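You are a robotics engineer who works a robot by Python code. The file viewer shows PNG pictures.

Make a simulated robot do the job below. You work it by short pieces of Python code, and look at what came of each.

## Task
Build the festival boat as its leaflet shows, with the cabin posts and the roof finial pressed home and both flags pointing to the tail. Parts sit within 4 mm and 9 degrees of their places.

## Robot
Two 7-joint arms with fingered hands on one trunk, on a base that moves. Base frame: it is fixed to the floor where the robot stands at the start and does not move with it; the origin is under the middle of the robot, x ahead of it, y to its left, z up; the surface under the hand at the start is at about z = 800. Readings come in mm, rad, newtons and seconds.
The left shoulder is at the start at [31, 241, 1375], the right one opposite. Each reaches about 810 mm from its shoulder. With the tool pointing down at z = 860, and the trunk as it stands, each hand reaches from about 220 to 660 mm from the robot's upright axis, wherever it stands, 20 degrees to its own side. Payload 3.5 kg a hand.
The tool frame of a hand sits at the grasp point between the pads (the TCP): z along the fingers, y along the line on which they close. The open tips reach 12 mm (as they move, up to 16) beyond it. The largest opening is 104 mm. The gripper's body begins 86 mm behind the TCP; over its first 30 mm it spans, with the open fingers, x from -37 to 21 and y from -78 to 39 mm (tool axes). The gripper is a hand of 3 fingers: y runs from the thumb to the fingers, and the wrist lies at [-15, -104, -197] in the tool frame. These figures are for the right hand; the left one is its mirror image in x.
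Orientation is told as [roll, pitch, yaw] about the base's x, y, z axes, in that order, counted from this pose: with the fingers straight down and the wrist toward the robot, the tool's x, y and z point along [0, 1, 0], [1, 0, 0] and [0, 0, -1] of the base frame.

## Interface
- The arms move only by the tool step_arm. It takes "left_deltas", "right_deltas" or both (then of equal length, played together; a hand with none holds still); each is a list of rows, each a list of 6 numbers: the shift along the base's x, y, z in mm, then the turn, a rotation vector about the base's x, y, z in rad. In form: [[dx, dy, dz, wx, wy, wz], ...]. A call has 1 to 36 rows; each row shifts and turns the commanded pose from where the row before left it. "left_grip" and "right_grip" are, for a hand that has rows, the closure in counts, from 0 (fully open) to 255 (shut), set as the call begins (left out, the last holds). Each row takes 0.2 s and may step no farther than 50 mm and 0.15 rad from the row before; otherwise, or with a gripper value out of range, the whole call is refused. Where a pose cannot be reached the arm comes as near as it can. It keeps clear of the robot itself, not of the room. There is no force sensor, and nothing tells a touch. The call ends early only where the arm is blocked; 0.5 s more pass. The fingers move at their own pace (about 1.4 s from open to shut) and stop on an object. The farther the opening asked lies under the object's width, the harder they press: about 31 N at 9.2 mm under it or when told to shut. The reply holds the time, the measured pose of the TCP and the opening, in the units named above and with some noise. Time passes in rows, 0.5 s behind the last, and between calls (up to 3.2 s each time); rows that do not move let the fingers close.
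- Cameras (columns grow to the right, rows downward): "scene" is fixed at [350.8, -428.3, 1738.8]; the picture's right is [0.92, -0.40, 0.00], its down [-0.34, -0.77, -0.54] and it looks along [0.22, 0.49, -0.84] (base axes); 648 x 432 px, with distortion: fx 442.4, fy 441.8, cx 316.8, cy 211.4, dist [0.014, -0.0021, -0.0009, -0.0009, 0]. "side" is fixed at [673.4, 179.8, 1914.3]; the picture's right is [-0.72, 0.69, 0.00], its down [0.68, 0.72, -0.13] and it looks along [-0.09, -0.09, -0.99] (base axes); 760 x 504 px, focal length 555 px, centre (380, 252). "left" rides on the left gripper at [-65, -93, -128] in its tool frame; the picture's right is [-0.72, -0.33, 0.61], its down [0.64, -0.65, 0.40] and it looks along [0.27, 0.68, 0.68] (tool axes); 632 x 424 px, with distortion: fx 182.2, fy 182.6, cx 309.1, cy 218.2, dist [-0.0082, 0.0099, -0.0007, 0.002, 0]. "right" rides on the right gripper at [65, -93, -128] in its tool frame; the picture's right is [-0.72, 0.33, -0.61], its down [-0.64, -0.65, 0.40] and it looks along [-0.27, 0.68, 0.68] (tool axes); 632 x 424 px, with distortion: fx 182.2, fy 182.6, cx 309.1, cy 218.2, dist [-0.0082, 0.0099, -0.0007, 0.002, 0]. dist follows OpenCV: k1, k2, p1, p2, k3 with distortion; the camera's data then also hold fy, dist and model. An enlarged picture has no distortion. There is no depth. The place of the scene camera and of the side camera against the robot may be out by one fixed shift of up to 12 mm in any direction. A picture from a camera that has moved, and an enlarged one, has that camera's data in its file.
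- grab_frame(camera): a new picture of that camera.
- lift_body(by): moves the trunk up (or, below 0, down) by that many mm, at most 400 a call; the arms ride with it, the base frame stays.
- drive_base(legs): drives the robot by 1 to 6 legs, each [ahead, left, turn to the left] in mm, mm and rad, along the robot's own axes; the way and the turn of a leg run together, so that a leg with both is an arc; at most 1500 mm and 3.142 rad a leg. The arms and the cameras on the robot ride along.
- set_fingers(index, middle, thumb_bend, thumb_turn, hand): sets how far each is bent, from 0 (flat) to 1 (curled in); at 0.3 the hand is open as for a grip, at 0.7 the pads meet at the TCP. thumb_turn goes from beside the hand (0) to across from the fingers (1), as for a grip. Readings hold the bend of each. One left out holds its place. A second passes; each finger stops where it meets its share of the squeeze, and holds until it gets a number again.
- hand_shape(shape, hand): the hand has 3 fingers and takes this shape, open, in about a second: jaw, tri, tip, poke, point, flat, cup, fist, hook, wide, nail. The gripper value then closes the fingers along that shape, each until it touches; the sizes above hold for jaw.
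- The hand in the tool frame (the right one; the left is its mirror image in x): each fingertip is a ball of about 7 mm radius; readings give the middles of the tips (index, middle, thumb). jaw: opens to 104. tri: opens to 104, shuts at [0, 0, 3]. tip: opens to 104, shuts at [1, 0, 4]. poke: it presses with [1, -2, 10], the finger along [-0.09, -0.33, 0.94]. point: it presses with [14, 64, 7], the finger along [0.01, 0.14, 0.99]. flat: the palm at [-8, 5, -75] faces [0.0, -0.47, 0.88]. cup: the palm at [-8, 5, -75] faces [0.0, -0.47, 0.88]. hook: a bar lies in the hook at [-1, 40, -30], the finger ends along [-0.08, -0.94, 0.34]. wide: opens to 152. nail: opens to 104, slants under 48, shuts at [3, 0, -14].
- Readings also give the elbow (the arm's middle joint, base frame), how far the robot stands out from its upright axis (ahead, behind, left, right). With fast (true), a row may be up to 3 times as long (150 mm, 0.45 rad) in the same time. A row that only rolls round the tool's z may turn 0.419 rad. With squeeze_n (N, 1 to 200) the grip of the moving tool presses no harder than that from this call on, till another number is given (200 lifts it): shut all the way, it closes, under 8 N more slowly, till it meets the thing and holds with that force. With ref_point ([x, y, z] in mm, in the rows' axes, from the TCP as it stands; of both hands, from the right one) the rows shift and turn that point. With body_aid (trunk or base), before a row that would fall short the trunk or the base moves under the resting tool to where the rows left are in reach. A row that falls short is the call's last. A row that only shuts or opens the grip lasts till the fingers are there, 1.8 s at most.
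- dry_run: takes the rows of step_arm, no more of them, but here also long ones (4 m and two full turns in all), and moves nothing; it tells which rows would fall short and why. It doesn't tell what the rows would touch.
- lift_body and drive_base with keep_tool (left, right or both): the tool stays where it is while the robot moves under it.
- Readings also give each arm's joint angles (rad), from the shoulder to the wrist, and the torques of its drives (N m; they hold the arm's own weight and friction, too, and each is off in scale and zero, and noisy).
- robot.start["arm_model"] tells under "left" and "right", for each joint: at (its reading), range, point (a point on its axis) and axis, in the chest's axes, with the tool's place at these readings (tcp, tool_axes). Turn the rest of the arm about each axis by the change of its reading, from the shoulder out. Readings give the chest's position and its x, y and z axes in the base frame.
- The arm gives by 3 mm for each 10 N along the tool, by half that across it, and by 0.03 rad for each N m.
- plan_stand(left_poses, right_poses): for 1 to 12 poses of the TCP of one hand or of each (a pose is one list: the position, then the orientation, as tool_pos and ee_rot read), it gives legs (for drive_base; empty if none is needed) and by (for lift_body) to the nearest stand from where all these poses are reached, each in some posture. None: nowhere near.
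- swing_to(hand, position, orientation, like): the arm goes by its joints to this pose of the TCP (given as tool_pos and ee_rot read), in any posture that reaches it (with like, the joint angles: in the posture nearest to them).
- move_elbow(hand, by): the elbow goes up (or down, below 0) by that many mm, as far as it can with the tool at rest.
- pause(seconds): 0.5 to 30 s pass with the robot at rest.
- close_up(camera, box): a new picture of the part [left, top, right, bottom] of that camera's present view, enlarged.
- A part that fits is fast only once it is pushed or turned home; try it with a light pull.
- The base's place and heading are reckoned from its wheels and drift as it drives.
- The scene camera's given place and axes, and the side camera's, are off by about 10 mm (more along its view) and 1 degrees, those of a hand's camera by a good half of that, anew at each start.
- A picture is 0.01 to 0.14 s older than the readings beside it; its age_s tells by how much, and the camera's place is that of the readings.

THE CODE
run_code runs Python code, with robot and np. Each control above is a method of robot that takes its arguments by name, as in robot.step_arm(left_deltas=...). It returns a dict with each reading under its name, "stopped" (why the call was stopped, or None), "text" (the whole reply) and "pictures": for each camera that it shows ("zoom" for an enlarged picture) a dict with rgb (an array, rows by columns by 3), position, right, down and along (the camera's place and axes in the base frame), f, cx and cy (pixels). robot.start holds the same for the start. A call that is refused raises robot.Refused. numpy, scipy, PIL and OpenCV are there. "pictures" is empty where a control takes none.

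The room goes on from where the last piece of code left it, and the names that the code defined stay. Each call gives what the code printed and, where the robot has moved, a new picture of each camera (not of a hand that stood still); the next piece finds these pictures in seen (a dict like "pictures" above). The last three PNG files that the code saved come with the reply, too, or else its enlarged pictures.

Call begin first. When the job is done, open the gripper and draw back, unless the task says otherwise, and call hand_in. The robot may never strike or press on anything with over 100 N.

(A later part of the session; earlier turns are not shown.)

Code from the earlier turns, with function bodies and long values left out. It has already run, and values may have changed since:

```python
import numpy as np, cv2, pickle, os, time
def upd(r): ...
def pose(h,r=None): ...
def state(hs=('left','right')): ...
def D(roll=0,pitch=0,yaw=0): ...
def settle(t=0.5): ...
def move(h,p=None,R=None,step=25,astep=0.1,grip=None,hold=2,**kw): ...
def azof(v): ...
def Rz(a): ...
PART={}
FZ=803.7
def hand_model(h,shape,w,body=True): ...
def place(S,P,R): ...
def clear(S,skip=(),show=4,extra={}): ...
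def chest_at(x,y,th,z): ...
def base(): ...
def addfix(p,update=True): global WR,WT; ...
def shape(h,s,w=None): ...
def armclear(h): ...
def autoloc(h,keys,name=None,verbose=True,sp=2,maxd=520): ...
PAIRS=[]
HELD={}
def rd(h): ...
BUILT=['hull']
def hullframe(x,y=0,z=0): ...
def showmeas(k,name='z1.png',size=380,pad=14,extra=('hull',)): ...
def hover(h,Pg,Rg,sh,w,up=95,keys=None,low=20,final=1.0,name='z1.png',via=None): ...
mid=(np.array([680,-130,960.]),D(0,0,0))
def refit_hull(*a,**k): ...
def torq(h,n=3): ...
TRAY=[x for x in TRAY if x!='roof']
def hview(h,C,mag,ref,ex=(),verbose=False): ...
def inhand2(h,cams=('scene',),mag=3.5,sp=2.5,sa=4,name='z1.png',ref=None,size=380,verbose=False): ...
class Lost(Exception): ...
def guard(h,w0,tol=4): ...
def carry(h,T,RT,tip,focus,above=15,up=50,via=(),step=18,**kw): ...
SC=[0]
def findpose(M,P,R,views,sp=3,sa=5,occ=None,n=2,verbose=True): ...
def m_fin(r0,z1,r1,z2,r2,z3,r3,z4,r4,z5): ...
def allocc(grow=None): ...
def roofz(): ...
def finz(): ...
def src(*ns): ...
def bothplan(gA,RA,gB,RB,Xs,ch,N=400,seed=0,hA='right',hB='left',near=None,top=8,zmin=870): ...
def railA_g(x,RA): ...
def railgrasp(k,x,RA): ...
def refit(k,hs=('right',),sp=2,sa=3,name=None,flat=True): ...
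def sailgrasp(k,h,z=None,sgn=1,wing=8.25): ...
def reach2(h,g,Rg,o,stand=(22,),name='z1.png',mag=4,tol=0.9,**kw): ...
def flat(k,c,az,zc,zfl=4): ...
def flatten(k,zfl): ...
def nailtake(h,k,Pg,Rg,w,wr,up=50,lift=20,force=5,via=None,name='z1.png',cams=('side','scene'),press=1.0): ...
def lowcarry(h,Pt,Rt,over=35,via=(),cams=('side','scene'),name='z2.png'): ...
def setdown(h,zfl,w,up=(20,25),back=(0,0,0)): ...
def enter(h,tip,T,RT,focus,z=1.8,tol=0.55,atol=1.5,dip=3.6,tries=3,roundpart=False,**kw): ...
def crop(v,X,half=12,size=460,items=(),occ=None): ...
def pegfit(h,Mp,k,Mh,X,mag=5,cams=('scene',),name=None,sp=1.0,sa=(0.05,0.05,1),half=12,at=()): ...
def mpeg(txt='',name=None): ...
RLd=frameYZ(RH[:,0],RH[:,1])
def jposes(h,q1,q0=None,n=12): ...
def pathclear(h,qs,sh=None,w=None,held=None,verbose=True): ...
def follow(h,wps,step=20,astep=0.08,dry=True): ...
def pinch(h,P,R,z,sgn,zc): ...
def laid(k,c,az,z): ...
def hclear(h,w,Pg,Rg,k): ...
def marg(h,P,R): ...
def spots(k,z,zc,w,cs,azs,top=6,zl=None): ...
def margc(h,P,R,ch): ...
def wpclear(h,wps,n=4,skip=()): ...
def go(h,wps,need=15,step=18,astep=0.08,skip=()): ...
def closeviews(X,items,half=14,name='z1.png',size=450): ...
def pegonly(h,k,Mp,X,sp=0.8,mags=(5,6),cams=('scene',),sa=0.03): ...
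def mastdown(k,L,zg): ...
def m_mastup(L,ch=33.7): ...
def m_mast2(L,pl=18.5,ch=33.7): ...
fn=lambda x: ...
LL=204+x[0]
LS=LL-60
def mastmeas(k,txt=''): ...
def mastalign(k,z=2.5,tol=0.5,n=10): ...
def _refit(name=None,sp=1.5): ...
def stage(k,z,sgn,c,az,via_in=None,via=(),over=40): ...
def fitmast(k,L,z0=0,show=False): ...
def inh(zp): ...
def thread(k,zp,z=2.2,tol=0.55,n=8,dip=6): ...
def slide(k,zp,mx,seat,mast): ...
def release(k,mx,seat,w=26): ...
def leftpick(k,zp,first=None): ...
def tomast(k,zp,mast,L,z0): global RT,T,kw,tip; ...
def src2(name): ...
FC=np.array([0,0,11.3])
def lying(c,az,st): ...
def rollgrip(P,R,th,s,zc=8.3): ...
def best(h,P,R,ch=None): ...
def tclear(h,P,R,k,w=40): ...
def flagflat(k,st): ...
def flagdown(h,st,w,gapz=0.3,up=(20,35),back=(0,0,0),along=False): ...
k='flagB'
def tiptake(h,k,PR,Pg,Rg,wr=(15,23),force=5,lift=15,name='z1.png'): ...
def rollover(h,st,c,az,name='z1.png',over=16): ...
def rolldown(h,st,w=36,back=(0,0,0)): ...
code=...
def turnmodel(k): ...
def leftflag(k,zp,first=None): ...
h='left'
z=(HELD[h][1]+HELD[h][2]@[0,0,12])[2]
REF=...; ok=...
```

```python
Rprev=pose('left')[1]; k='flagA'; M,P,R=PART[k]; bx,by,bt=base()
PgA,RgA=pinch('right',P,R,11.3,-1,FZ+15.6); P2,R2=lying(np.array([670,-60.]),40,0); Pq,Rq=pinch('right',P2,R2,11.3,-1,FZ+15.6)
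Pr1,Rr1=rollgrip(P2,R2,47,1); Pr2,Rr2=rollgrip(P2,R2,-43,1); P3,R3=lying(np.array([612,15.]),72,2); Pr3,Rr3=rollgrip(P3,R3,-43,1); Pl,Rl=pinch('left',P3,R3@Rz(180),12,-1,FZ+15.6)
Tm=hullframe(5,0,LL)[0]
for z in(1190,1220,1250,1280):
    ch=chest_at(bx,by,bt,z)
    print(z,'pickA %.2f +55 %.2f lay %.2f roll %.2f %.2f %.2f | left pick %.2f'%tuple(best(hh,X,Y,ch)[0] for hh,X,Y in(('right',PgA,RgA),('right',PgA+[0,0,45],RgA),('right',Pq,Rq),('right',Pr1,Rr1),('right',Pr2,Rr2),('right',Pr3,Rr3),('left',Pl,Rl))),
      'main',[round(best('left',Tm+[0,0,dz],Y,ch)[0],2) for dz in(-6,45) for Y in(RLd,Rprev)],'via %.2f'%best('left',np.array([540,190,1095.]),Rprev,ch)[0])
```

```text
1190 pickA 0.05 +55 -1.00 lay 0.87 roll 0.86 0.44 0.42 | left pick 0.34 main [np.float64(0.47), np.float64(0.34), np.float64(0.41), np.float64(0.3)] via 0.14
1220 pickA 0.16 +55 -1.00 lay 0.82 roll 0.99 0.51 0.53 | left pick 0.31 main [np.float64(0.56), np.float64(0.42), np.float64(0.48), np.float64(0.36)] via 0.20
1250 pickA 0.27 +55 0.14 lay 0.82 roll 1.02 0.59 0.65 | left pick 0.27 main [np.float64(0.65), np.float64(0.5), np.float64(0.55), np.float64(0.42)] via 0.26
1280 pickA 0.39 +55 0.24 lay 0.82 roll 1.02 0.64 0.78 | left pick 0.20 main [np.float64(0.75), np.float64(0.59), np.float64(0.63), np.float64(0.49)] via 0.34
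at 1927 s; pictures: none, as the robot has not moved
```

```python
print(go('left',[([478,228,1000],RLd)],need=20))
r=upd(robot.lift_body(by=75)); settle(); print(r['stopped']); state(); PAIRS.clear()
h='right'; shape(h,'nail',22); print(go(h,[([660,-170,915],D(0,0,50))])); settle()
addfix(autoloc('left',REF)); addfix(autoloc('right',REF+TRAY))
refit(k,name=None); flagflat(k,0)
M,P,R=PART[k]; Pg,Rg=pinch(h,P,R,11.3,-1,FZ+15.6)
o=nailtake(h,k,Pg,Rg,22,(7,13),up=45,lift=14,name='z1.png',press=0.5); inh(11.3)
```

```text
to [ 478.  228. 1000.] 69 hand-flagB
  arm left table 179, roof 230 q [ 1.21  1.   -1.74  2.34 -0.89 -0.69  0.35] marg 0.18
True
None
left [ 477.65  227.91 1073.28] rpy [ 90.07  -0.06 -61.99] w 21.7 nail q [ 0.6   0.93 -1.07  2.26 -0.59 -0.39 -0.12] tips [[-2.4, 18.8, -12.3], [9.1, -4.2, -47.5], [-2.1, -20.3, -13.8]]
right [ 689.62 -299.5  1034.68] rpy [-0.29  0.11 49.91] w 34.3 tip q [-0.23  0.84  0.79  2.15  1.23 -1.56 -0.2 ] tips [[0.6, 26.0, 4.2], [-8.8, -4.0, -47.3], [0.5, -26.5, 3.5]]
base [140.9, -122.9, 0.605] chest [165.4, -105.9, 1264.0] trunk [-359.0, 395.0]
   to [ 660. -170.  915.] 122 hand-rack
  arm right rim 187, table 190 q [-0.09  0.67  0.16  2.17  0.74 -1.31  0.01] marg 0.35
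True
  fit left 734/1147
  cam corr [-1.42  0.75 -1.39 -0.04 -0.    0.12] sd [0.37 0.72 0.7  0.1  0.17 0.18]
  drift yaw 0.64 shift at hands [-2.17  5.7   0.39] n 1 last res [0.   0.   1.37]
  fit right 88/182
  cam corr [ 0.84 -1.27  0.76  0.11 -0.06 -0.12] sd [1.   0.42 1.43 0.18 0.24 0.05]
  drift yaw 0.61 shift at hands [0.32 6.1  0.45] n 2 last res [-0.61  0.59 -0.9 ]
  search 0.67 [-0.32 -0.15 -0.15  0.51  1.12  0.66]
  refit flagA [ 550.19 -108.77  810.31] moved [-0.11  0.16 -0.39] [-0.05  1.42 -0.29] up-az -70.3
  flatten by [ 0.  -1.4 -0. ] dz 0.4 at [ 554.  -119.4] az -70.3
  clear flagA 0.9, rim 12.0, table 12.0, rack 27.5
  arm right table 178, rim 182 q [-0.29  0.21 -0.17  2.33 -0.19 -1.36  0.53] marg 0.18
move off by [ 1.43 -0.92  1.85] deg 0.1
  drift yaw 0.61 shift at hands [0.75 6.15 0.45] n 3 last res [ 0.02 -0.1   0.01]
    err [ -0.3    0.67 -23.26] deg [ 0.05 -0.15 -0.07]
    err [ 0.05 -0.92 -4.22] deg [ 0.19 -0.26  0.01]
  arm right rim 149, rack 151 q [-0.31  0.2  -0.17  2.2  -0.22 -1.22  0.56] marg 0.31
    err [-0.71  0.42 -0.3 ] deg [ 0.16 -0.29 -0.06]
  right w 9.1 [[2.9, 11.1, -13.0], [-8.4, -3.0, -55.6], [3.3, -13.9, -14.9]]
  right w 9.0 [[2.9, 11.1, -13.0], [-8.4, -3.0, -55.6], [3.3, -13.9, -14.9]]
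  no reference for right
  search 0.56 [-0.53  0.59 -0.51  1.57 -2.6   1.02]
  fit right 77/143, side 59/111
  moved [ 0.04 -0.   -0.02  0.23 -0.11  0.03] sd [0.28 0.2  0.42 1.38 1.35 0.73]
  in hand [14.51 -0.74 -5.19] change [ 0.71 -0.14  0.16] [-3.93  1.34 -0.65] tool-read [0.14 0.42 0.58]
[[ 0.01 -0.02 -1.  ]
 [ 1.   -0.07  0.01]
 [-0.07 -1.    0.02]]
    pinch at [ 3.21 -0.61 -4.93] rot [-1.3  0.7 -3.9] w 9.0
at 1948 s; pictures: scene, right, left, side, z1.png
```

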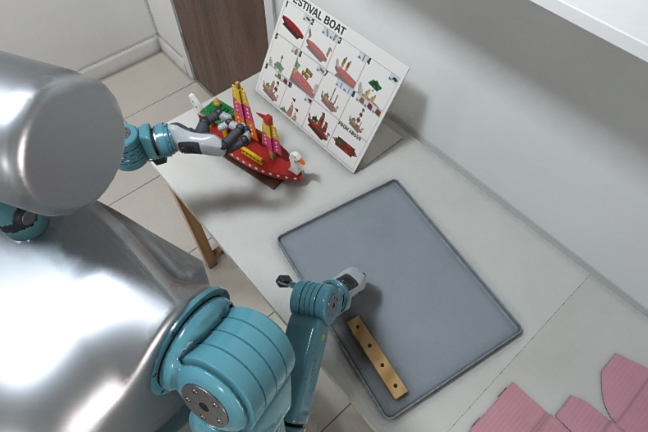

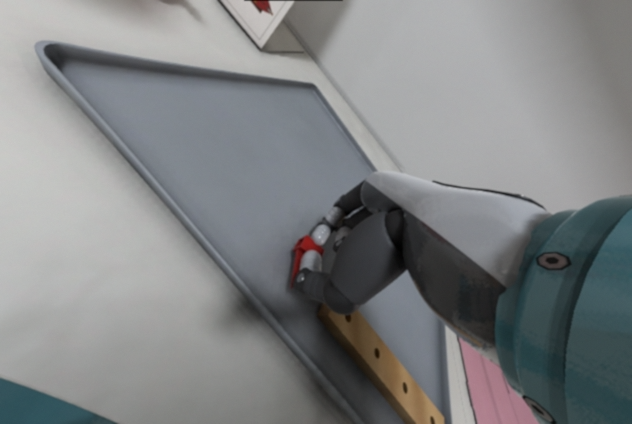

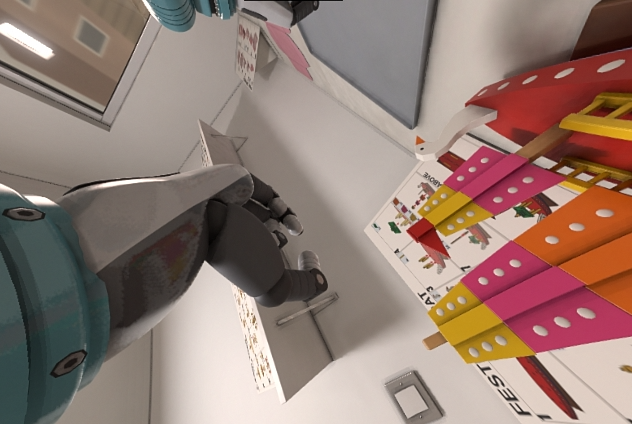

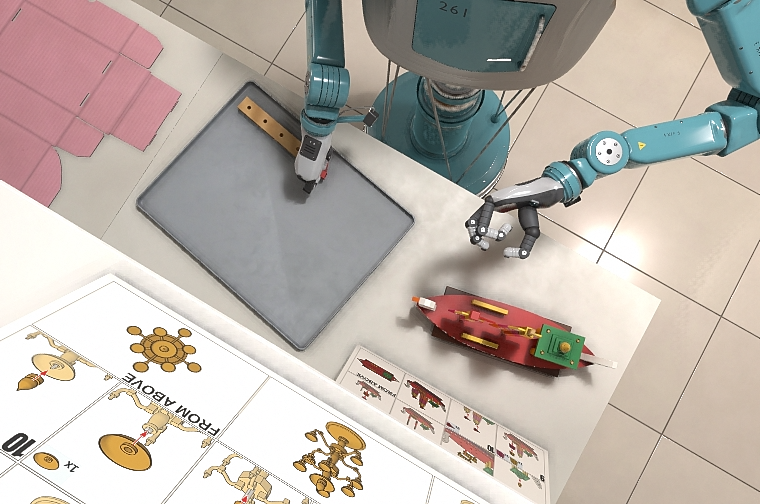

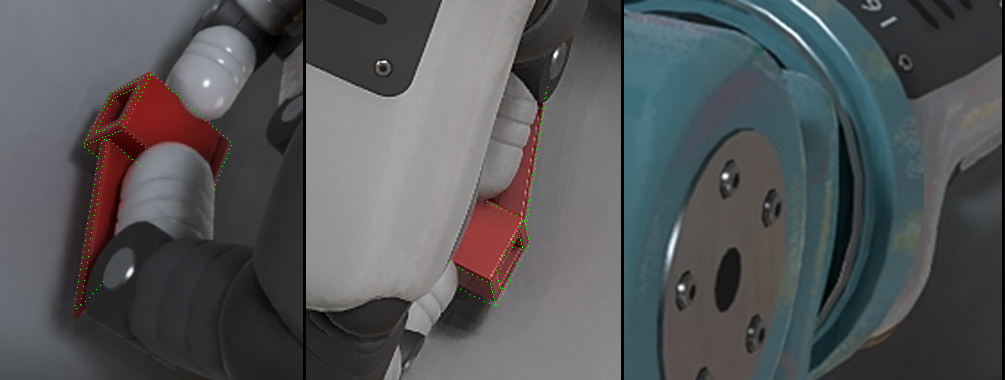

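```python
Pt,Rt=lying(np.array([670,-60.]),40,0); o=lowcarry(h,Pt,Rt,over=30,via=[(np.array([620,-85,838.]),D(0,0,70))],name='z2.png'); inh(11.3)
if o:
    flagdown(h,0,23,up=(20,35),back=(0,-30,0))
    move(h,[700,-130,900],D(0,0,85)); shape(h,'tip',38); settle(); refit(k,name='z1.png'); flagflat(k,0)
```

```text
clear table 11.6, rim 111.4, rack 139.0, head 208.5
move off by [-0.19 -1.98  1.62] deg 0.5
  arm right table 168, rack 169 q [ 0.66  0.58 -0.59  1.2   1.32 -1.4  -1.48] marg 0.61
  search 0.63 [-1.37 -1.05 -0.3   1.92 -0.31 -3.55]
  fit right 77/143, scene 86/148
  moved [-0.01 -0.05  0.08 -0.08  0.12 -0.06] sd [0.19 0.32 0.53 1.42 1.42 0.9 ]
  in hand [16.16 -0.33 -5.23] change [ 1.65  0.41 -0.04] [-1.4  -0.71  4.33] tool-read [ 1.57  0.76 -0.02]
  above target [-0.26  0.43  5.75]
    pinch at [ 4.88 -1.05 -5.1 ] rot [-0.7 -3.6 -5.4] w 9.1
  flatten by [-1.8  0.1 -0. ] dz 0.0 at [670.2 -60.2] az 35.9
  search 0.54 [-0.62  0.66  0.28  1.86  0.16  2.34]
  refit flagA [660.44 -66.06 810.97] moved [-0.64  0.77  0.32] [1.36 1.39 1.07] up-az 36.9
  flatten by [-1.4 -1.4  0. ] dz -0.3 at [669.5 -59.3] az 36.9
  search 0.68 [ 0.36  0.01  0.49  1.12 -0.27  0.67]
  refit flagA [660.69 -66.16 810.64] moved [ 0.25 -0.09 -0.01] [-0.31 -0.52 -0.33] up-az 36.6
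  flatten by [0.3 0.5 0. ] dz -0.0 at [669.8 -59.4] az 36.6
at 1967 s; pictures: scene, right, side, z2.png, z1.png
```

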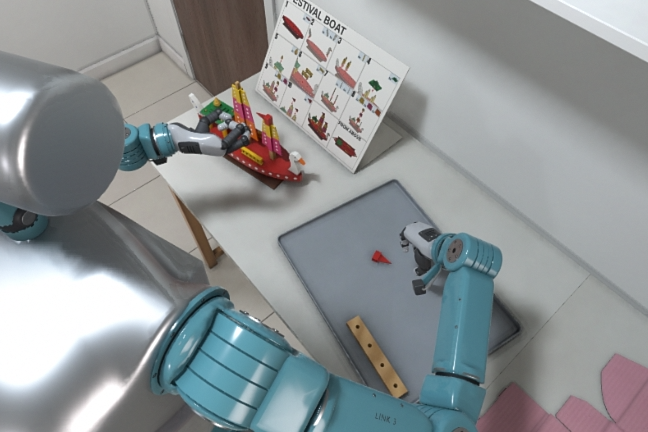

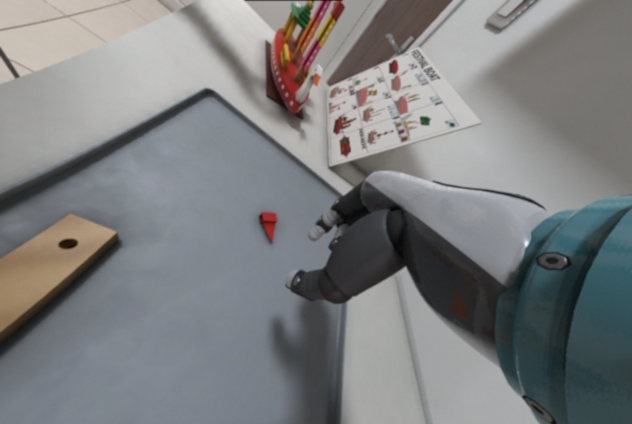

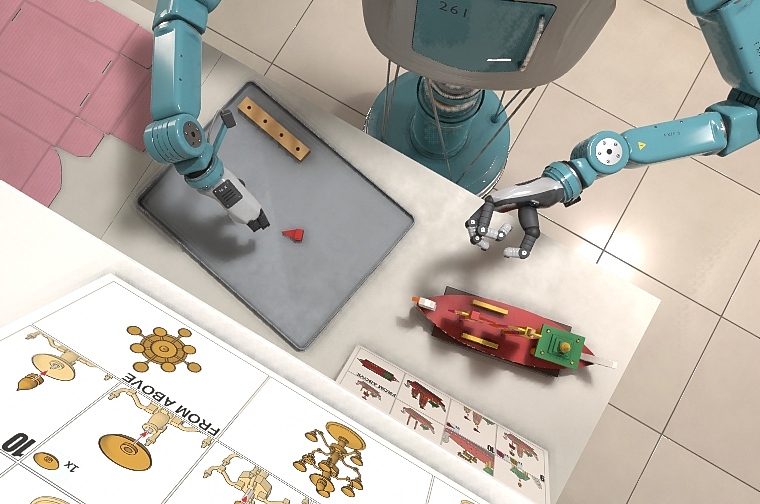

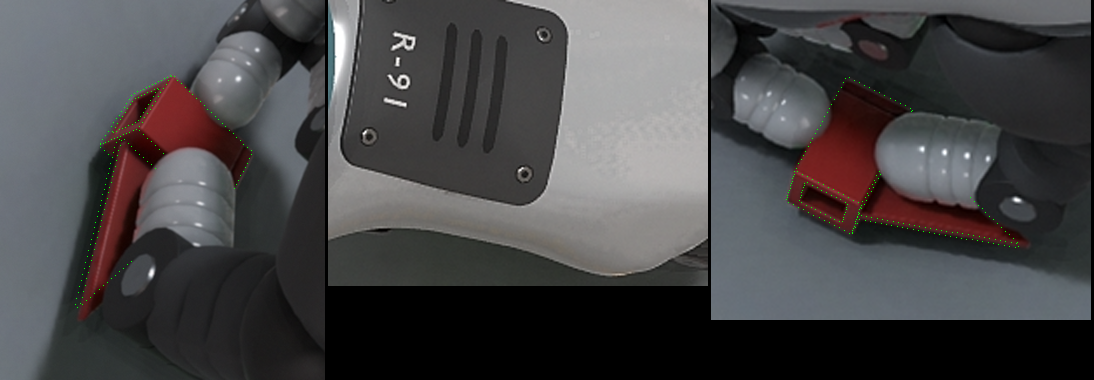

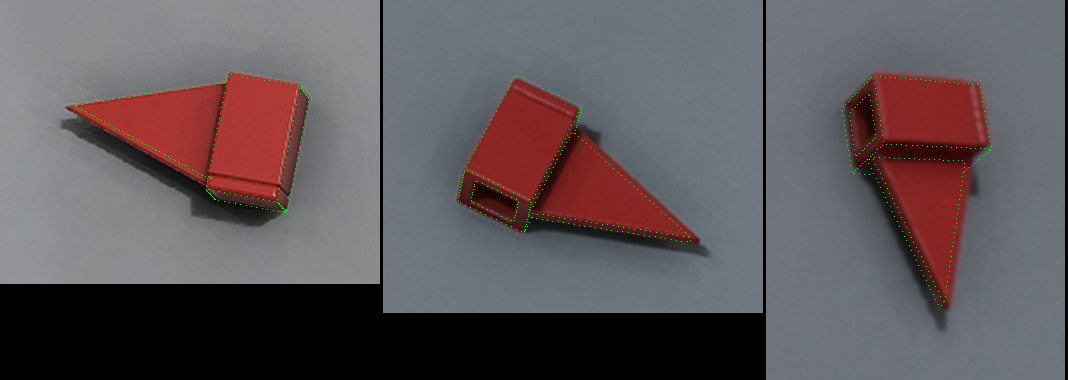

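```python
M,P,R=PART[k]; Pg,Rg=rollgrip(P,R,47,1,8.0)
PR=hover(h,Pg,Rg,'tip',38,up=50,low=24,final=3,name='z2.png')
o=tiptake(h,k,PR,Pg,Rg,wr=(11,23),name='z3.png')
mid=HELD[h][1]+HELD[h][2]@FC
if np.hypot(mid[0],mid[2]-3.8)<3.5 and SC[0]>0.35: o=rollover(h,1,(670,-60),45)
```

```text
clear table 4.2, flagA 7.6, rack 102.8, rim 103.6
  arm right rack 127, rim 139 q [ 0.12  0.61 -0.07  1.56  1.43 -0.9   0.02] marg 0.95
move off by [-1.61  2.04 -0.87] deg 0.3
    err [  0.9    0.15 -23.07] deg [-0.12 -0.32  0.13]
    err [-0.15  0.88 -4.78] deg [ 0.13  0.09 -0.56]
  arm right rack 90, table 91 q [ 0.15  0.54 -0.08  1.36  1.49 -0.88 -0.21] marg 0.94
    err [0.88 0.18 0.26] deg [-0.12  0.04 -0.62]
  right w 24.7 [[1.1, 16.6, 3.1], [-7.5, -2.7, -57.1], [2.2, -16.3, 2.0]]
  right w 23.8 [[-0.3, 17.6, 3.6], [-8.2, -3.0, -54.3], [0.7, -16.9, 3.0]]
Traceback (most recent call last):
  File "code222", line 3, in <module>
    o=tiptake(h,k,PR,Pg,Rg,wr=(11,23),name='z3.png')
Lost: opening 23.8
at 1979 s; pictures: scene, right, side, z2.png
```

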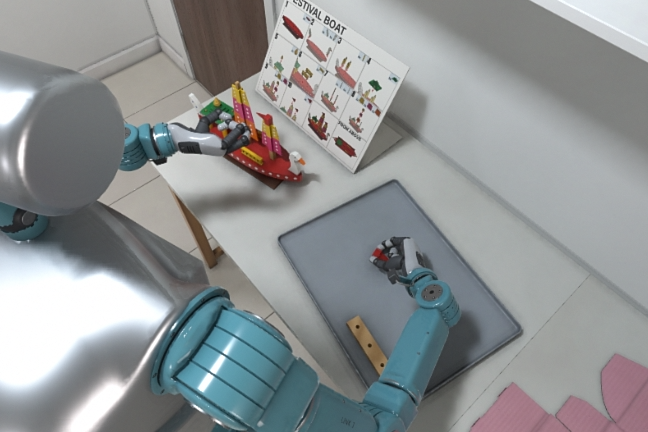

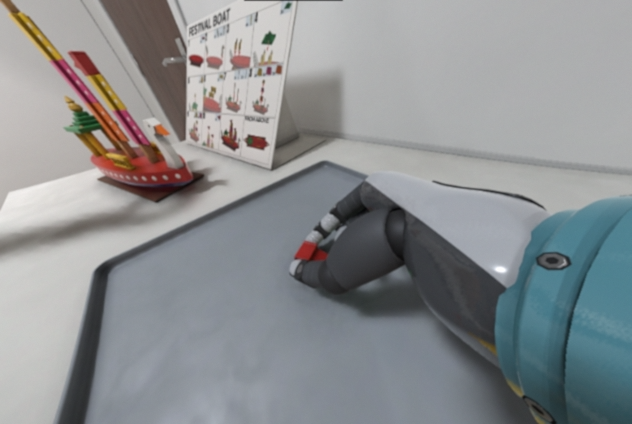

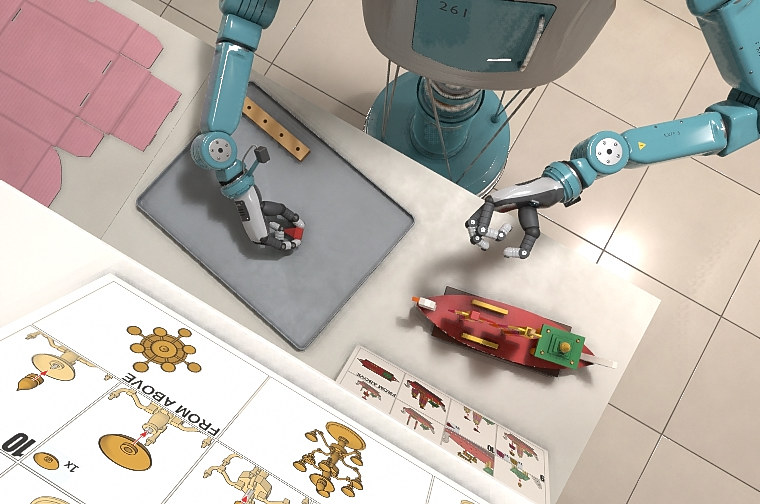

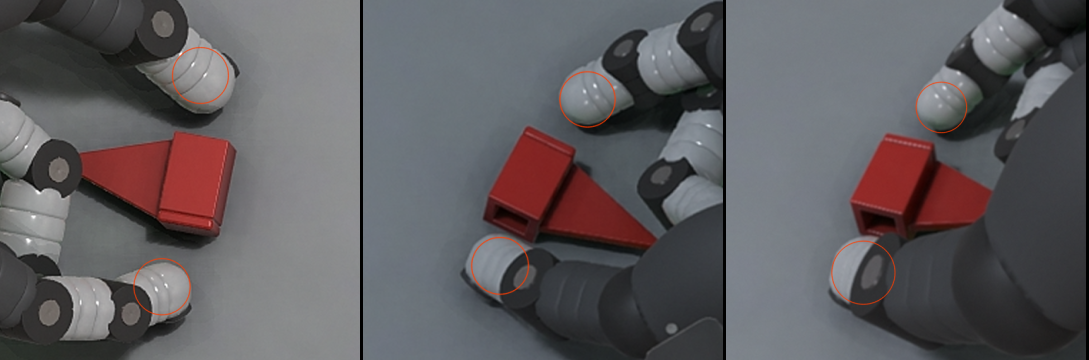

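```python
o=inhand2(h,cams=('side','scene'),mag=4,name='z3.png',sa=7); mid=HELD[h][1]+HELD[h][2]@FC; print('mid',mid); print(HELD[h][2]); rd(h)
if np.hypot(mid[0],mid[2]-3.8)<3.5 and SC[0]>0.35: o=rollover(h,1,(670,-60),45); rd(h)
```

```text
search 0.60 [ 0.13 -0.46  0.5  -7.26  4.47 -1.36]
  fit right 36/90, side 80/111, scene 49/128
  moved [-0.07  0.08 -0.13 -0.03 -0.27 -0.26] sd [0.21 0.22 0.39 1.43 1.5  0.82]
  in hand [  0.17 -11.72   3.52] change [ 0.64 -0.42 -0.49] [ 3.66 -3.81  6.73] tool-read [ 0.65 -1.04 -1.1 ]
mid [-1.18 -0.52  4.2 ]
[[ 0.63  0.77 -0.12]
 [ 0.03  0.13  0.99]
 [ 0.78 -0.63  0.06]]
  right w 23.8 [[-0.3, 17.6, 3.6], [-8.2, -3.0, -54.3], [0.7, -16.9, 3.0]]
  lean at the end 39 clear 4.2
  clear table 2.0, rim 38.5, rack 107.2, head 181.2
  arm right rack 143, rim 146 q [ 0.16  0.59 -0.31  1.86  0.47 -1.03  0.3 ] marg 0.66
  arm right rack 126, rim 128 q [ 0.27  0.44 -0.69  1.83 -0.35 -1.32  0.26] marg 0.68
  arm right rack 121, rim 123 q [ 0.26  0.44 -0.7   1.81 -0.37 -1.3   0.27] marg 0.70
  no reference for right
  search 0.52 [ 0.16  0.16 -0.19  2.56  2.01  0.07]
  fit right 56/97, side 82/140, scene 82/168
  moved [-0.02 -0.    0.02  0.02  0.04  0.16] sd [0.22 0.18 0.26 0.81 0.78 0.95]
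  in hand [  0.49 -11.42   3.22] change [ 0.32  0.3  -0.31] [-1.3   3.21 -0.09] tool-read [-0.72  0.01  0.93]
  middle in hand [-0.81 -0.2   3.71] tilt [2.62 1.71 1.29]
  right w 23.5 [[0.4, 16.8, 3.3], [-8.2, -3.0, -54.3], [0.7, -16.9, 3.0]]
at 1986 s; pictures: scene, right, side, z3.png, z1.png
```

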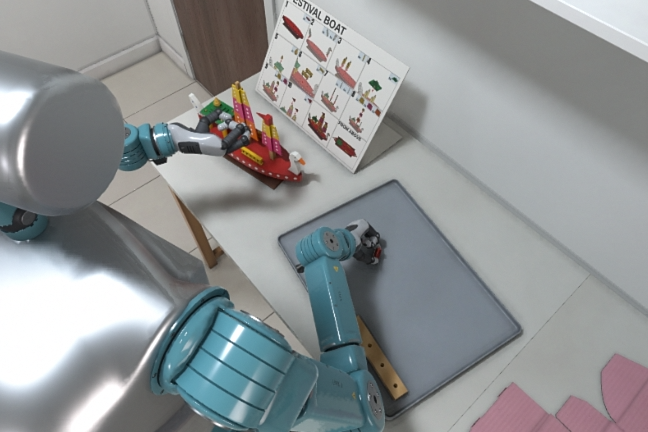

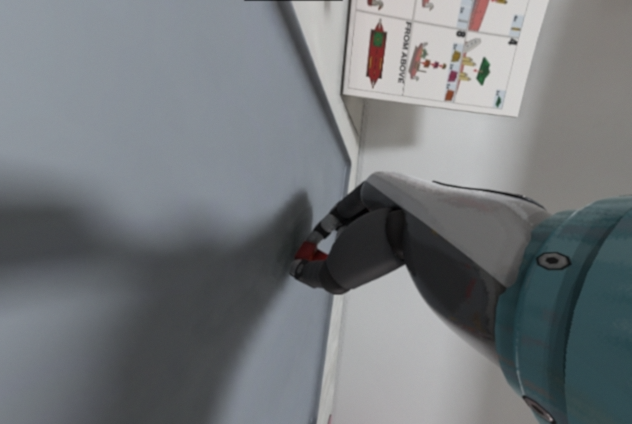

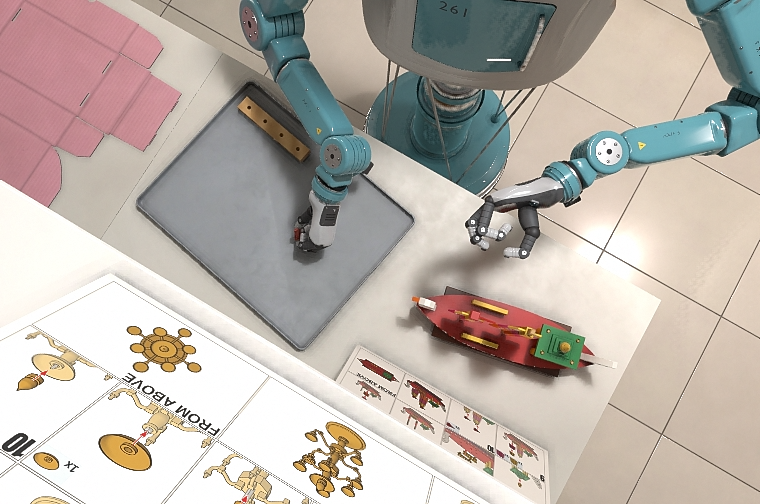

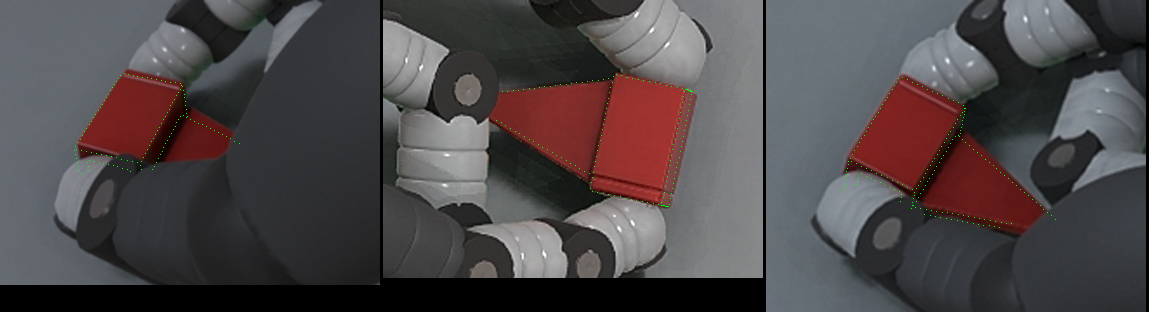

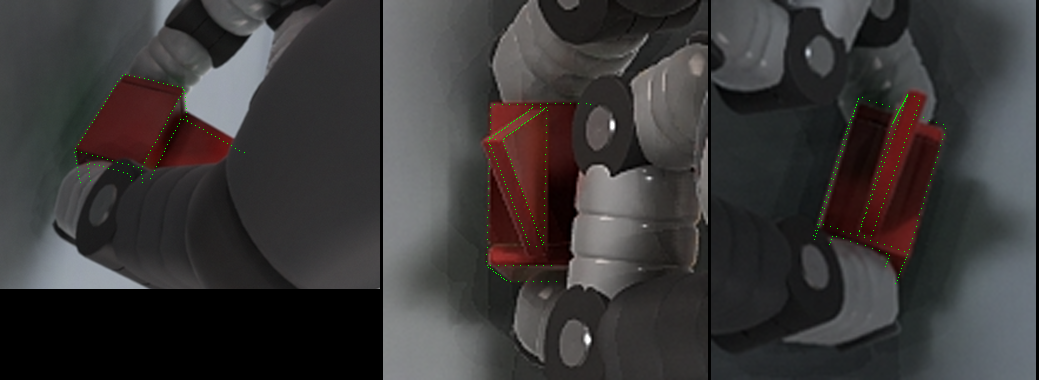

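```python
rolldown(h,1)
M,P,R=PART[k]; Pm,Rm=rollgrip(P,R,0,1,85); print(go(h,[(Pm,Rm)],need=8)); settle(); refit(k,name='z1.png'); flagflat(k,1)
```

```text
gaps flag, index, thumb [9.3 8.8 9.8]
  flatten by [-2.6 -1.7 -0. ] dz -9.8 at [670.2 -58.5] az 46.3
  no reference for right
  search 0.64 [ 0.97 -1.33  0.57 -1.43  0.93  5.7 ]
  refit flagA [663.78 -68.69 811.44] moved [ 1.42 -2.05  0.79] [-2.33  0.54  5.67] up-az 51.9
  flatten by [ 2.4 -0.4 -0. ] dz -0.4 at [670.7 -59.8] az 51.9
   to [671. -60. 892.] 32 hand-flagA
  arm right rim 149, rack 153 q [ 0.24  0.58 -0.23  1.97  0.55 -1.28  0.14] marg 0.54
True
  search 0.62 [-0.46  0.69  1.62 -1.66 -0.55  0.17]
  refit flagA [663.49 -68.42 811.5 ] moved [-0.29  0.28  0.85] [-2.3  -0.63 -0.  ] up-az 51.9
  flatten by [ 2.3  0.6 -0. ] dz -0.6 at [670.5 -59.5] az 51.9
at 1996 s; pictures: scene, right, side, z2.png, z1.png
```

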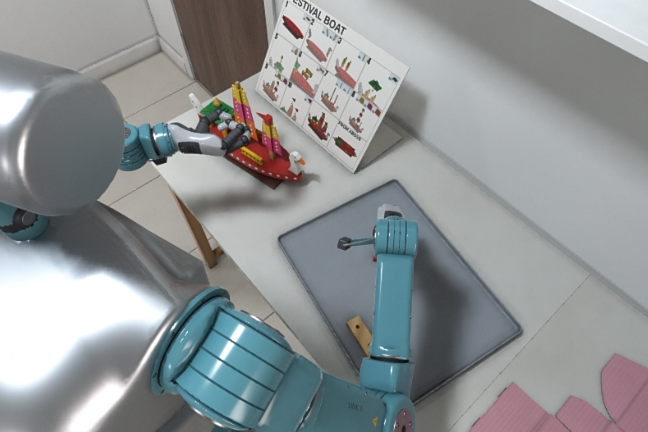

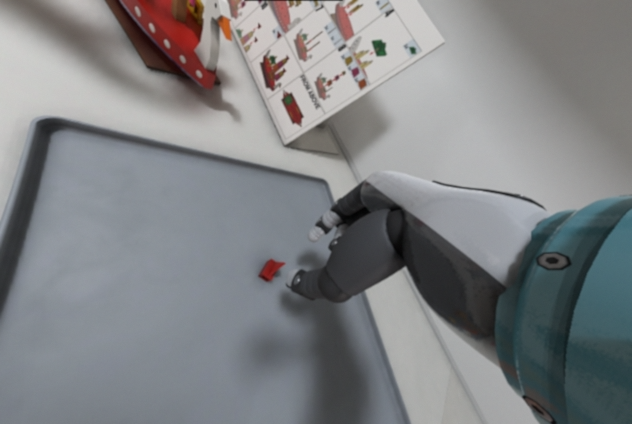

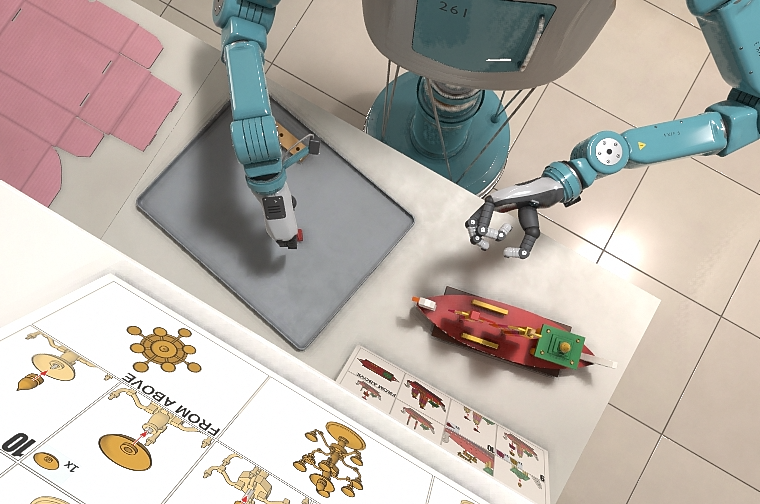

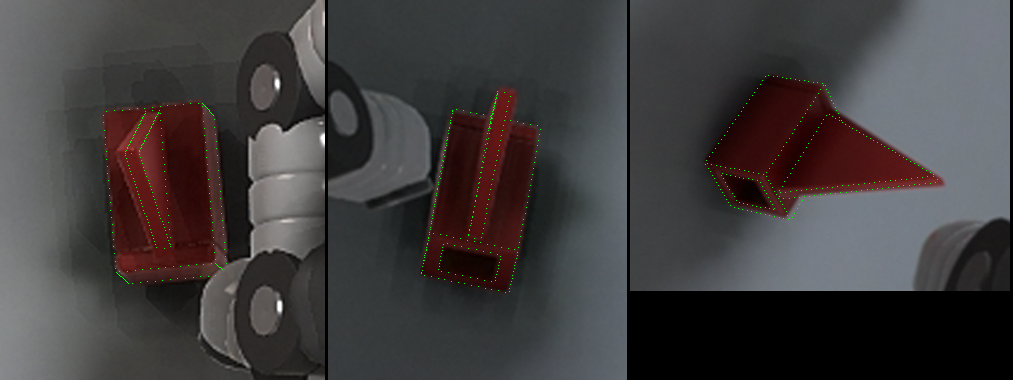

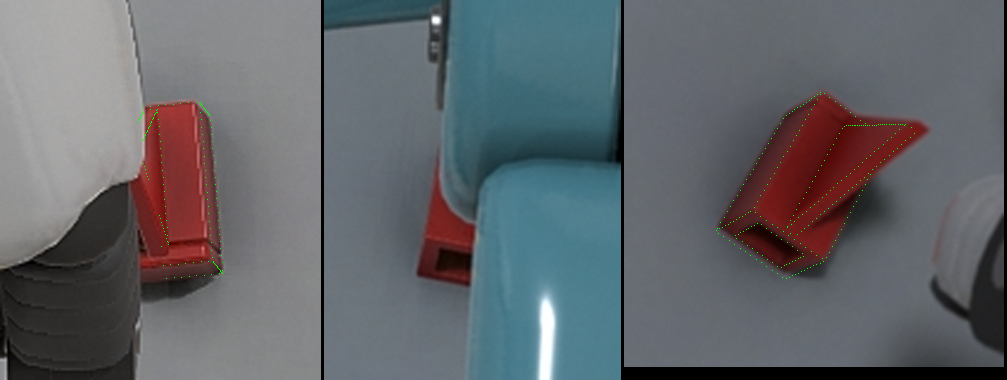

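```python
M,P,R=PART[k]; Pg,Rg=rollgrip(P,R,47,1,8.0)
PR=hover(h,Pg,Rg,'tip',38,up=60,low=24,final=3,name='z2.png')
o=tiptake(h,k,PR,Pg,Rg,wr=(11,26),name='z3.png')
mid=HELD[h][1]+HELD[h][2]@FC
if np.hypot(mid[0],mid[2]-3.8)<3.5 and SC[0]>0.35: o=rollover(h,2,(604,22),70); rd(h)
```

```text
clear table 4.2, flagA 7.6, rim 91.3, rack 111.0
  arm right rack 131, rim 140 q [ 0.31  0.51  0.02  1.34  1.45 -1.27 -0.27] marg 0.73
    err [ -0.61  -0.44 -22.23] deg [-0.1  -0.29  0.03]
    err [ 0.63 -0.48 -5.06] deg [0.01 0.34 0.07]
  arm right table 93, rack 103 q [ 0.35  0.46  0.    1.1   1.46 -1.23 -0.47] marg 0.78
    err [ 1.28  0.79 -1.23] deg [0.11 0.42 0.1 ]
    err [ 0.38  1.02 -0.26] deg [-0.06  0.29 -0.01]
    err [ 0.6  -0.51 -0.2 ] deg [-0.3   0.34 -0.09]
  right w 26.3 [[1.3, 17.6, 3.6], [-8.5, -3.1, -56.2], [2.2, -17.5, 1.9]]
  right w 23.0 [[-0.6, 17.4, 4.1], [-9.0, -3.1, -53.6], [1.8, -16.8, 2.2]]
  search 0.58 [ 0.28 -0.    0.7  -6.14  3.73  0.48]
  fit right 66/155, side 136/177, scene 128/176
  moved [-0.01 -0.01 -0.02 -0.44  0.22 -0.03] sd [0.16 0.18 0.37 1.01 0.7  0.71]
  in hand [  0.86 -12.01   2.41] change [ 1.33 -0.71 -1.61] [ 6.19 -1.27  7.2 ] tool-read [ 0.37  0.98 -0.72]
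  middle in hand [-0.56 -0.86  3.6 ]
[[-0.74  0.67 -0.13]
 [-0.16  0.    0.99]
 [ 0.66  0.75  0.11]]
  lean at the end 42 clear 4.5
  clear table 2.4, rim 22.4, head 120.3, hullbody 129.1
  arm right rack 132, rim 133 q [ 0.17  0.46 -0.26  1.82  0.66 -1.04 -0.2 ] marg 0.70
Traceback (most recent call last):
  File "code225", line 5, in <module>
    if np.hypot(mid[0],mid[2]-3.8)<3.5 and SC[0]>0.35: o=rollover(h,2,(604,22),70); rd(h)
                                                         ~~~~~~~~^^^^^^^^^^^^^^^^^
Lost: opening 19.1, was 23.0
at 2013 s; pictures: scene, right, side, z2.png, z3.png
```

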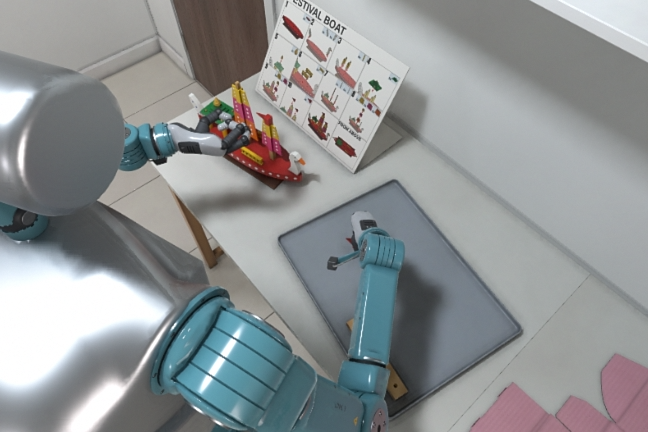

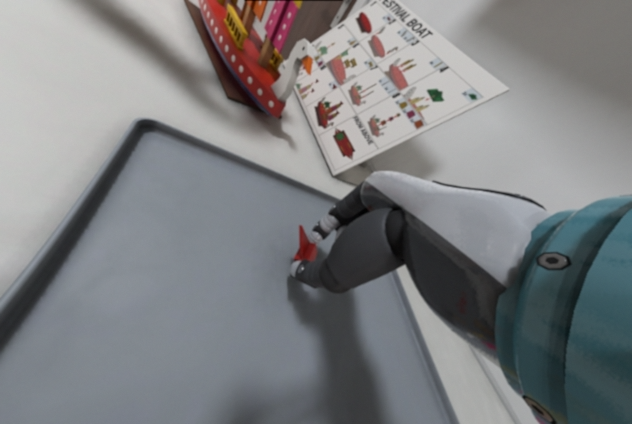

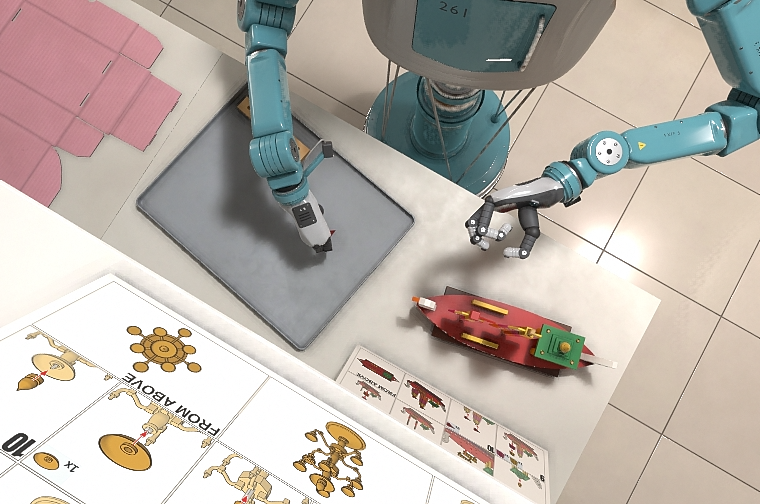

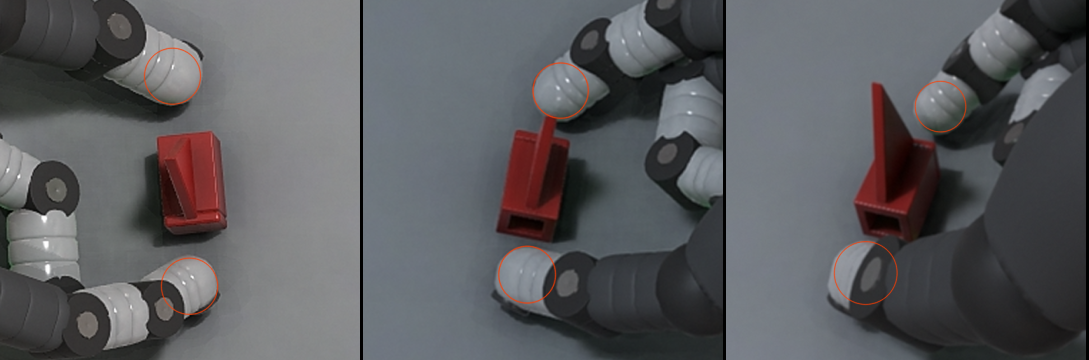

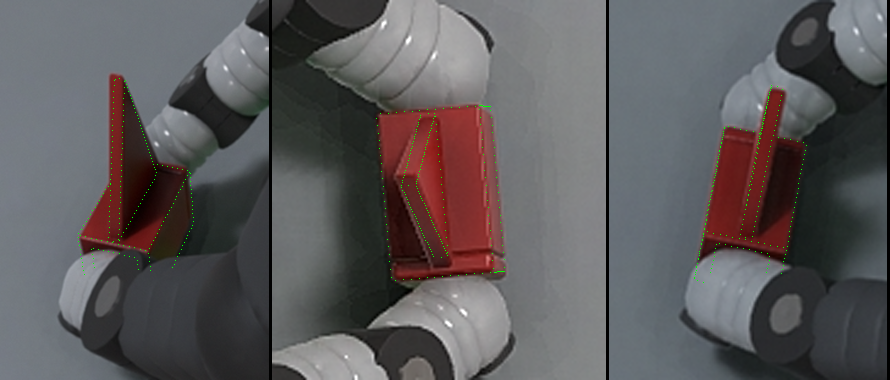

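```python
settle(); rd(h); o=inhand2(h,cams=('side','scene'),mag=4,name='z3.png',sa=7); mid=HELD[h][1]+HELD[h][2]@FC; print('mid',mid); print(HELD[h][2])
code=open('tb53.py').read().replace('guard(h,w0,3)','guard(h,w0,8)'); open('tb53.py','w').write(code); exec(code)
if np.hypot(mid[0],mid[2]-3.8)<3.5 and SC[0]>0.35: o=rollover(h,2,(604,22),70); rd(h)
```

```text
right w 19.2 [[1.3, 17.1, 3.9], [-9.0, -3.1, -53.6], [0.1, -16.9, 2.9]]
  search 0.56 [-0.41 -0.09  0.47  0.08 -1.21  3.75]
  fit right 85/152, side 34/47, scene 39/55
  moved [ 0.08  0.16  0.04  0.32 -0.34  0.14] sd [0.35 0.4  0.46 1.36 1.01 1.2 ]
  in hand [  0.44 -11.42   1.83] change [-0.42  0.58 -0.57] [-1.73 -1.2  -4.47] tool-read [-0.33  0.28  0.98]
mid [-0.13 -0.17  2.67]
[[-0.76  0.65 -0.05]
 [-0.09 -0.02  1.  ]
 [ 0.64  0.76  0.07]]
  lean at the end 40 clear 5.1
  clear table 2.5, rim 24.1, head 119.7, hullbody 128.7
  arm right rim 133, table 135 q [ 0.13  0.36 -0.43  1.94  0.12 -1.06 -0.15] marg 0.57
  arm right table 125, rim 126 q [ 0.09  0.24 -0.61  1.88 -0.41 -1.02 -0.15] marg 0.64
  arm right rim 120, table 122 q [ 0.09  0.23 -0.61  1.85 -0.42 -1.   -0.14] marg 0.63
  search 0.57 [ 1.69  1.05 -1.19  1.33  0.65 -1.02]
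  fit right 91/150, side 74/106, scene 58/94
  moved [-0.   -0.04 -0.03  0.12  0.22  0.19] sd [0.18 0.22 0.21 1.26 0.76 0.85]
  in hand [  0.55 -10.59   3.89] change [0.11 0.84 2.06] [-0.97  2.78  0.99] tool-read [-0.51 -0.85 -1.33]
  middle in hand [-0.18  0.67  4.57] tilt [1.86 2.54 0.02]
  right w 19.2 [[1.3, 17.1, 3.9], [-9.0, -3.1, -53.6], [1.0, -15.8, 3.0]]
at 2019 s; pictures: scene, right, side, z3.png, z1.png
```

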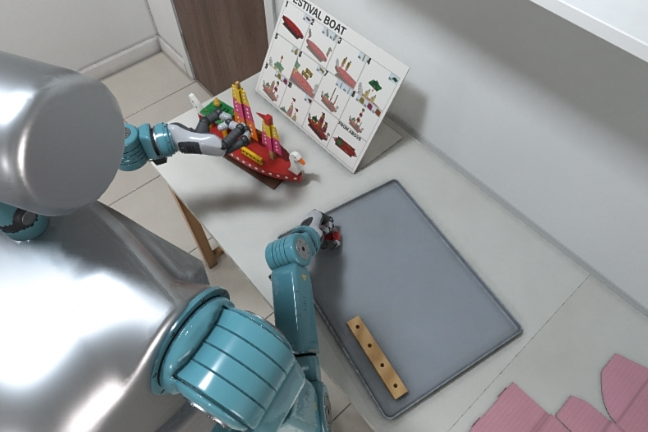

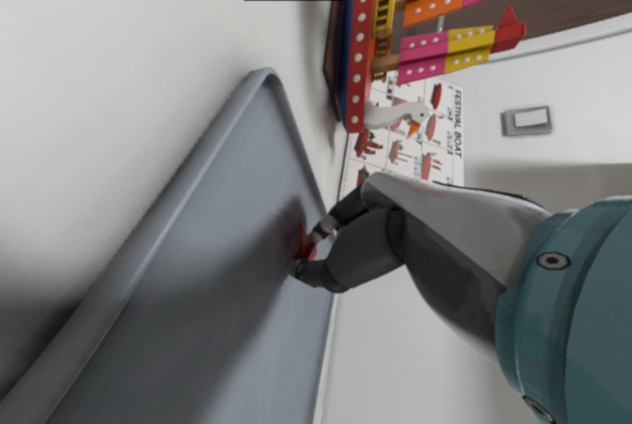

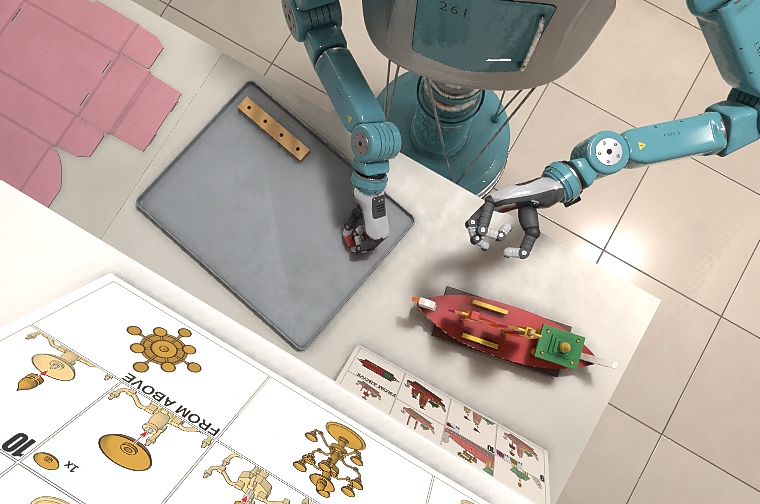

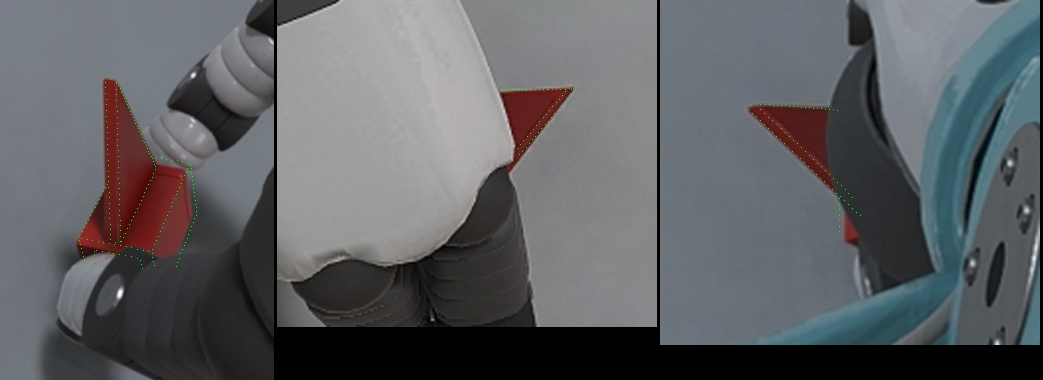

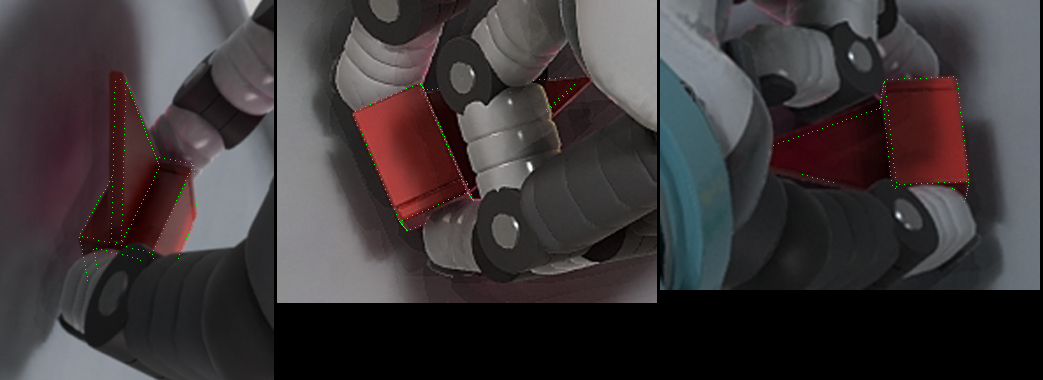

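```python
rolldown(h,2)
print(go(h,[([640,-50,900],D(0,0,65)),([680,-150,930],D(0,0,60))],need=15)); settle(); refit(k,name='z1.png'); flagflat(k,2)
refit_hull(); Tm,Rm_=fitmast('mastL',LL,187); print(Tm)
M,P,R=PART[k]; Pl,Rl=pinch('left',P,R@Rz(180),12,-1,FZ+15.6); print('left pick margin',best('left',Pl,Rl))
for X in([620,50,1035],[540,190,1095],np.r_[Tm[:2],1095],Tm+[0,0,-6]): print(np.round(X),round(best('left',np.array(X,float),Rprev)[0],2)); clear(place(hand_model('left','nail',9),np.array(X,float),Rprev),skip=['mastL'])
```

```text
gaps flag, index, thumb [6.9 7.2 7.5]
  flatten by [-1.9 -2.5 -0. ] dz -7.4 at [604.7  21.7] az 70.0
  search 0.59 [ 2.01 -0.52 -0.02  0.5   0.56  3.79]
  refit flagA [603.63  10.81 810.46] moved [ 2.8  -0.26 -0.19] [0.68 0.36 5.11] up-az 75.1
  flatten by [-0.7 -0.4 -0. ] dz 0.1 at [606.5  21.7] az 75.1
   to [640. -50. 900.] 51 hand-flagA
   to [ 680. -150.  930.] 96 hand-table
  arm right rim 157, table 162 q [ 0.09  0.55  0.21  2.06  0.82 -1.46 -0.28] marg 0.45
True
  search 0.63 [-0.24  0.21  0.66  2.18 -0.43 -0.79]
  refit flagA [603.56  10.77 810.7 ] moved [-0.07 -0.04  0.05] [ 2.64 -1.41 -0.16] up-az 75.0
  flatten by [-2.6  1.4  0. ] dz -0.6 at [606.5  21.7] az 75.0
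  hull moved [ 0.01 -0.01  0.01] deg -0.01
  mastL top moved [ 0.15 -0.15  0.  ] lean/yaw [ 0.21 -0.1   0.1 ]
[ 511.5   353.25 1053.32]
left pick margin (np.float64(0.27717855992197743), array([ 0.95, -0.12, -1.44,  1.  ,  0.63, -0.76,  0.38]))
[ 620   50 1035] 0.48
  clear rim 151.6, table 162.0, head 170.8, flagA 190.9
[ 540  190 1095] 0.29
  clear flagB 118.9, mastS 125.4, YB 137.4, YA 137.6
[ 512.  353. 1095.] 0.46
  clear YA 53.0, flagB 91.2, PB 91.6, mastS 97.2
[ 512.  353. 1047.] 0.55
  clear YA 8.3, PB 44.4, flagB 47.5, mastS 54.5
at 2031 s; pictures: scene, right, side, z2.png, z1.png
```

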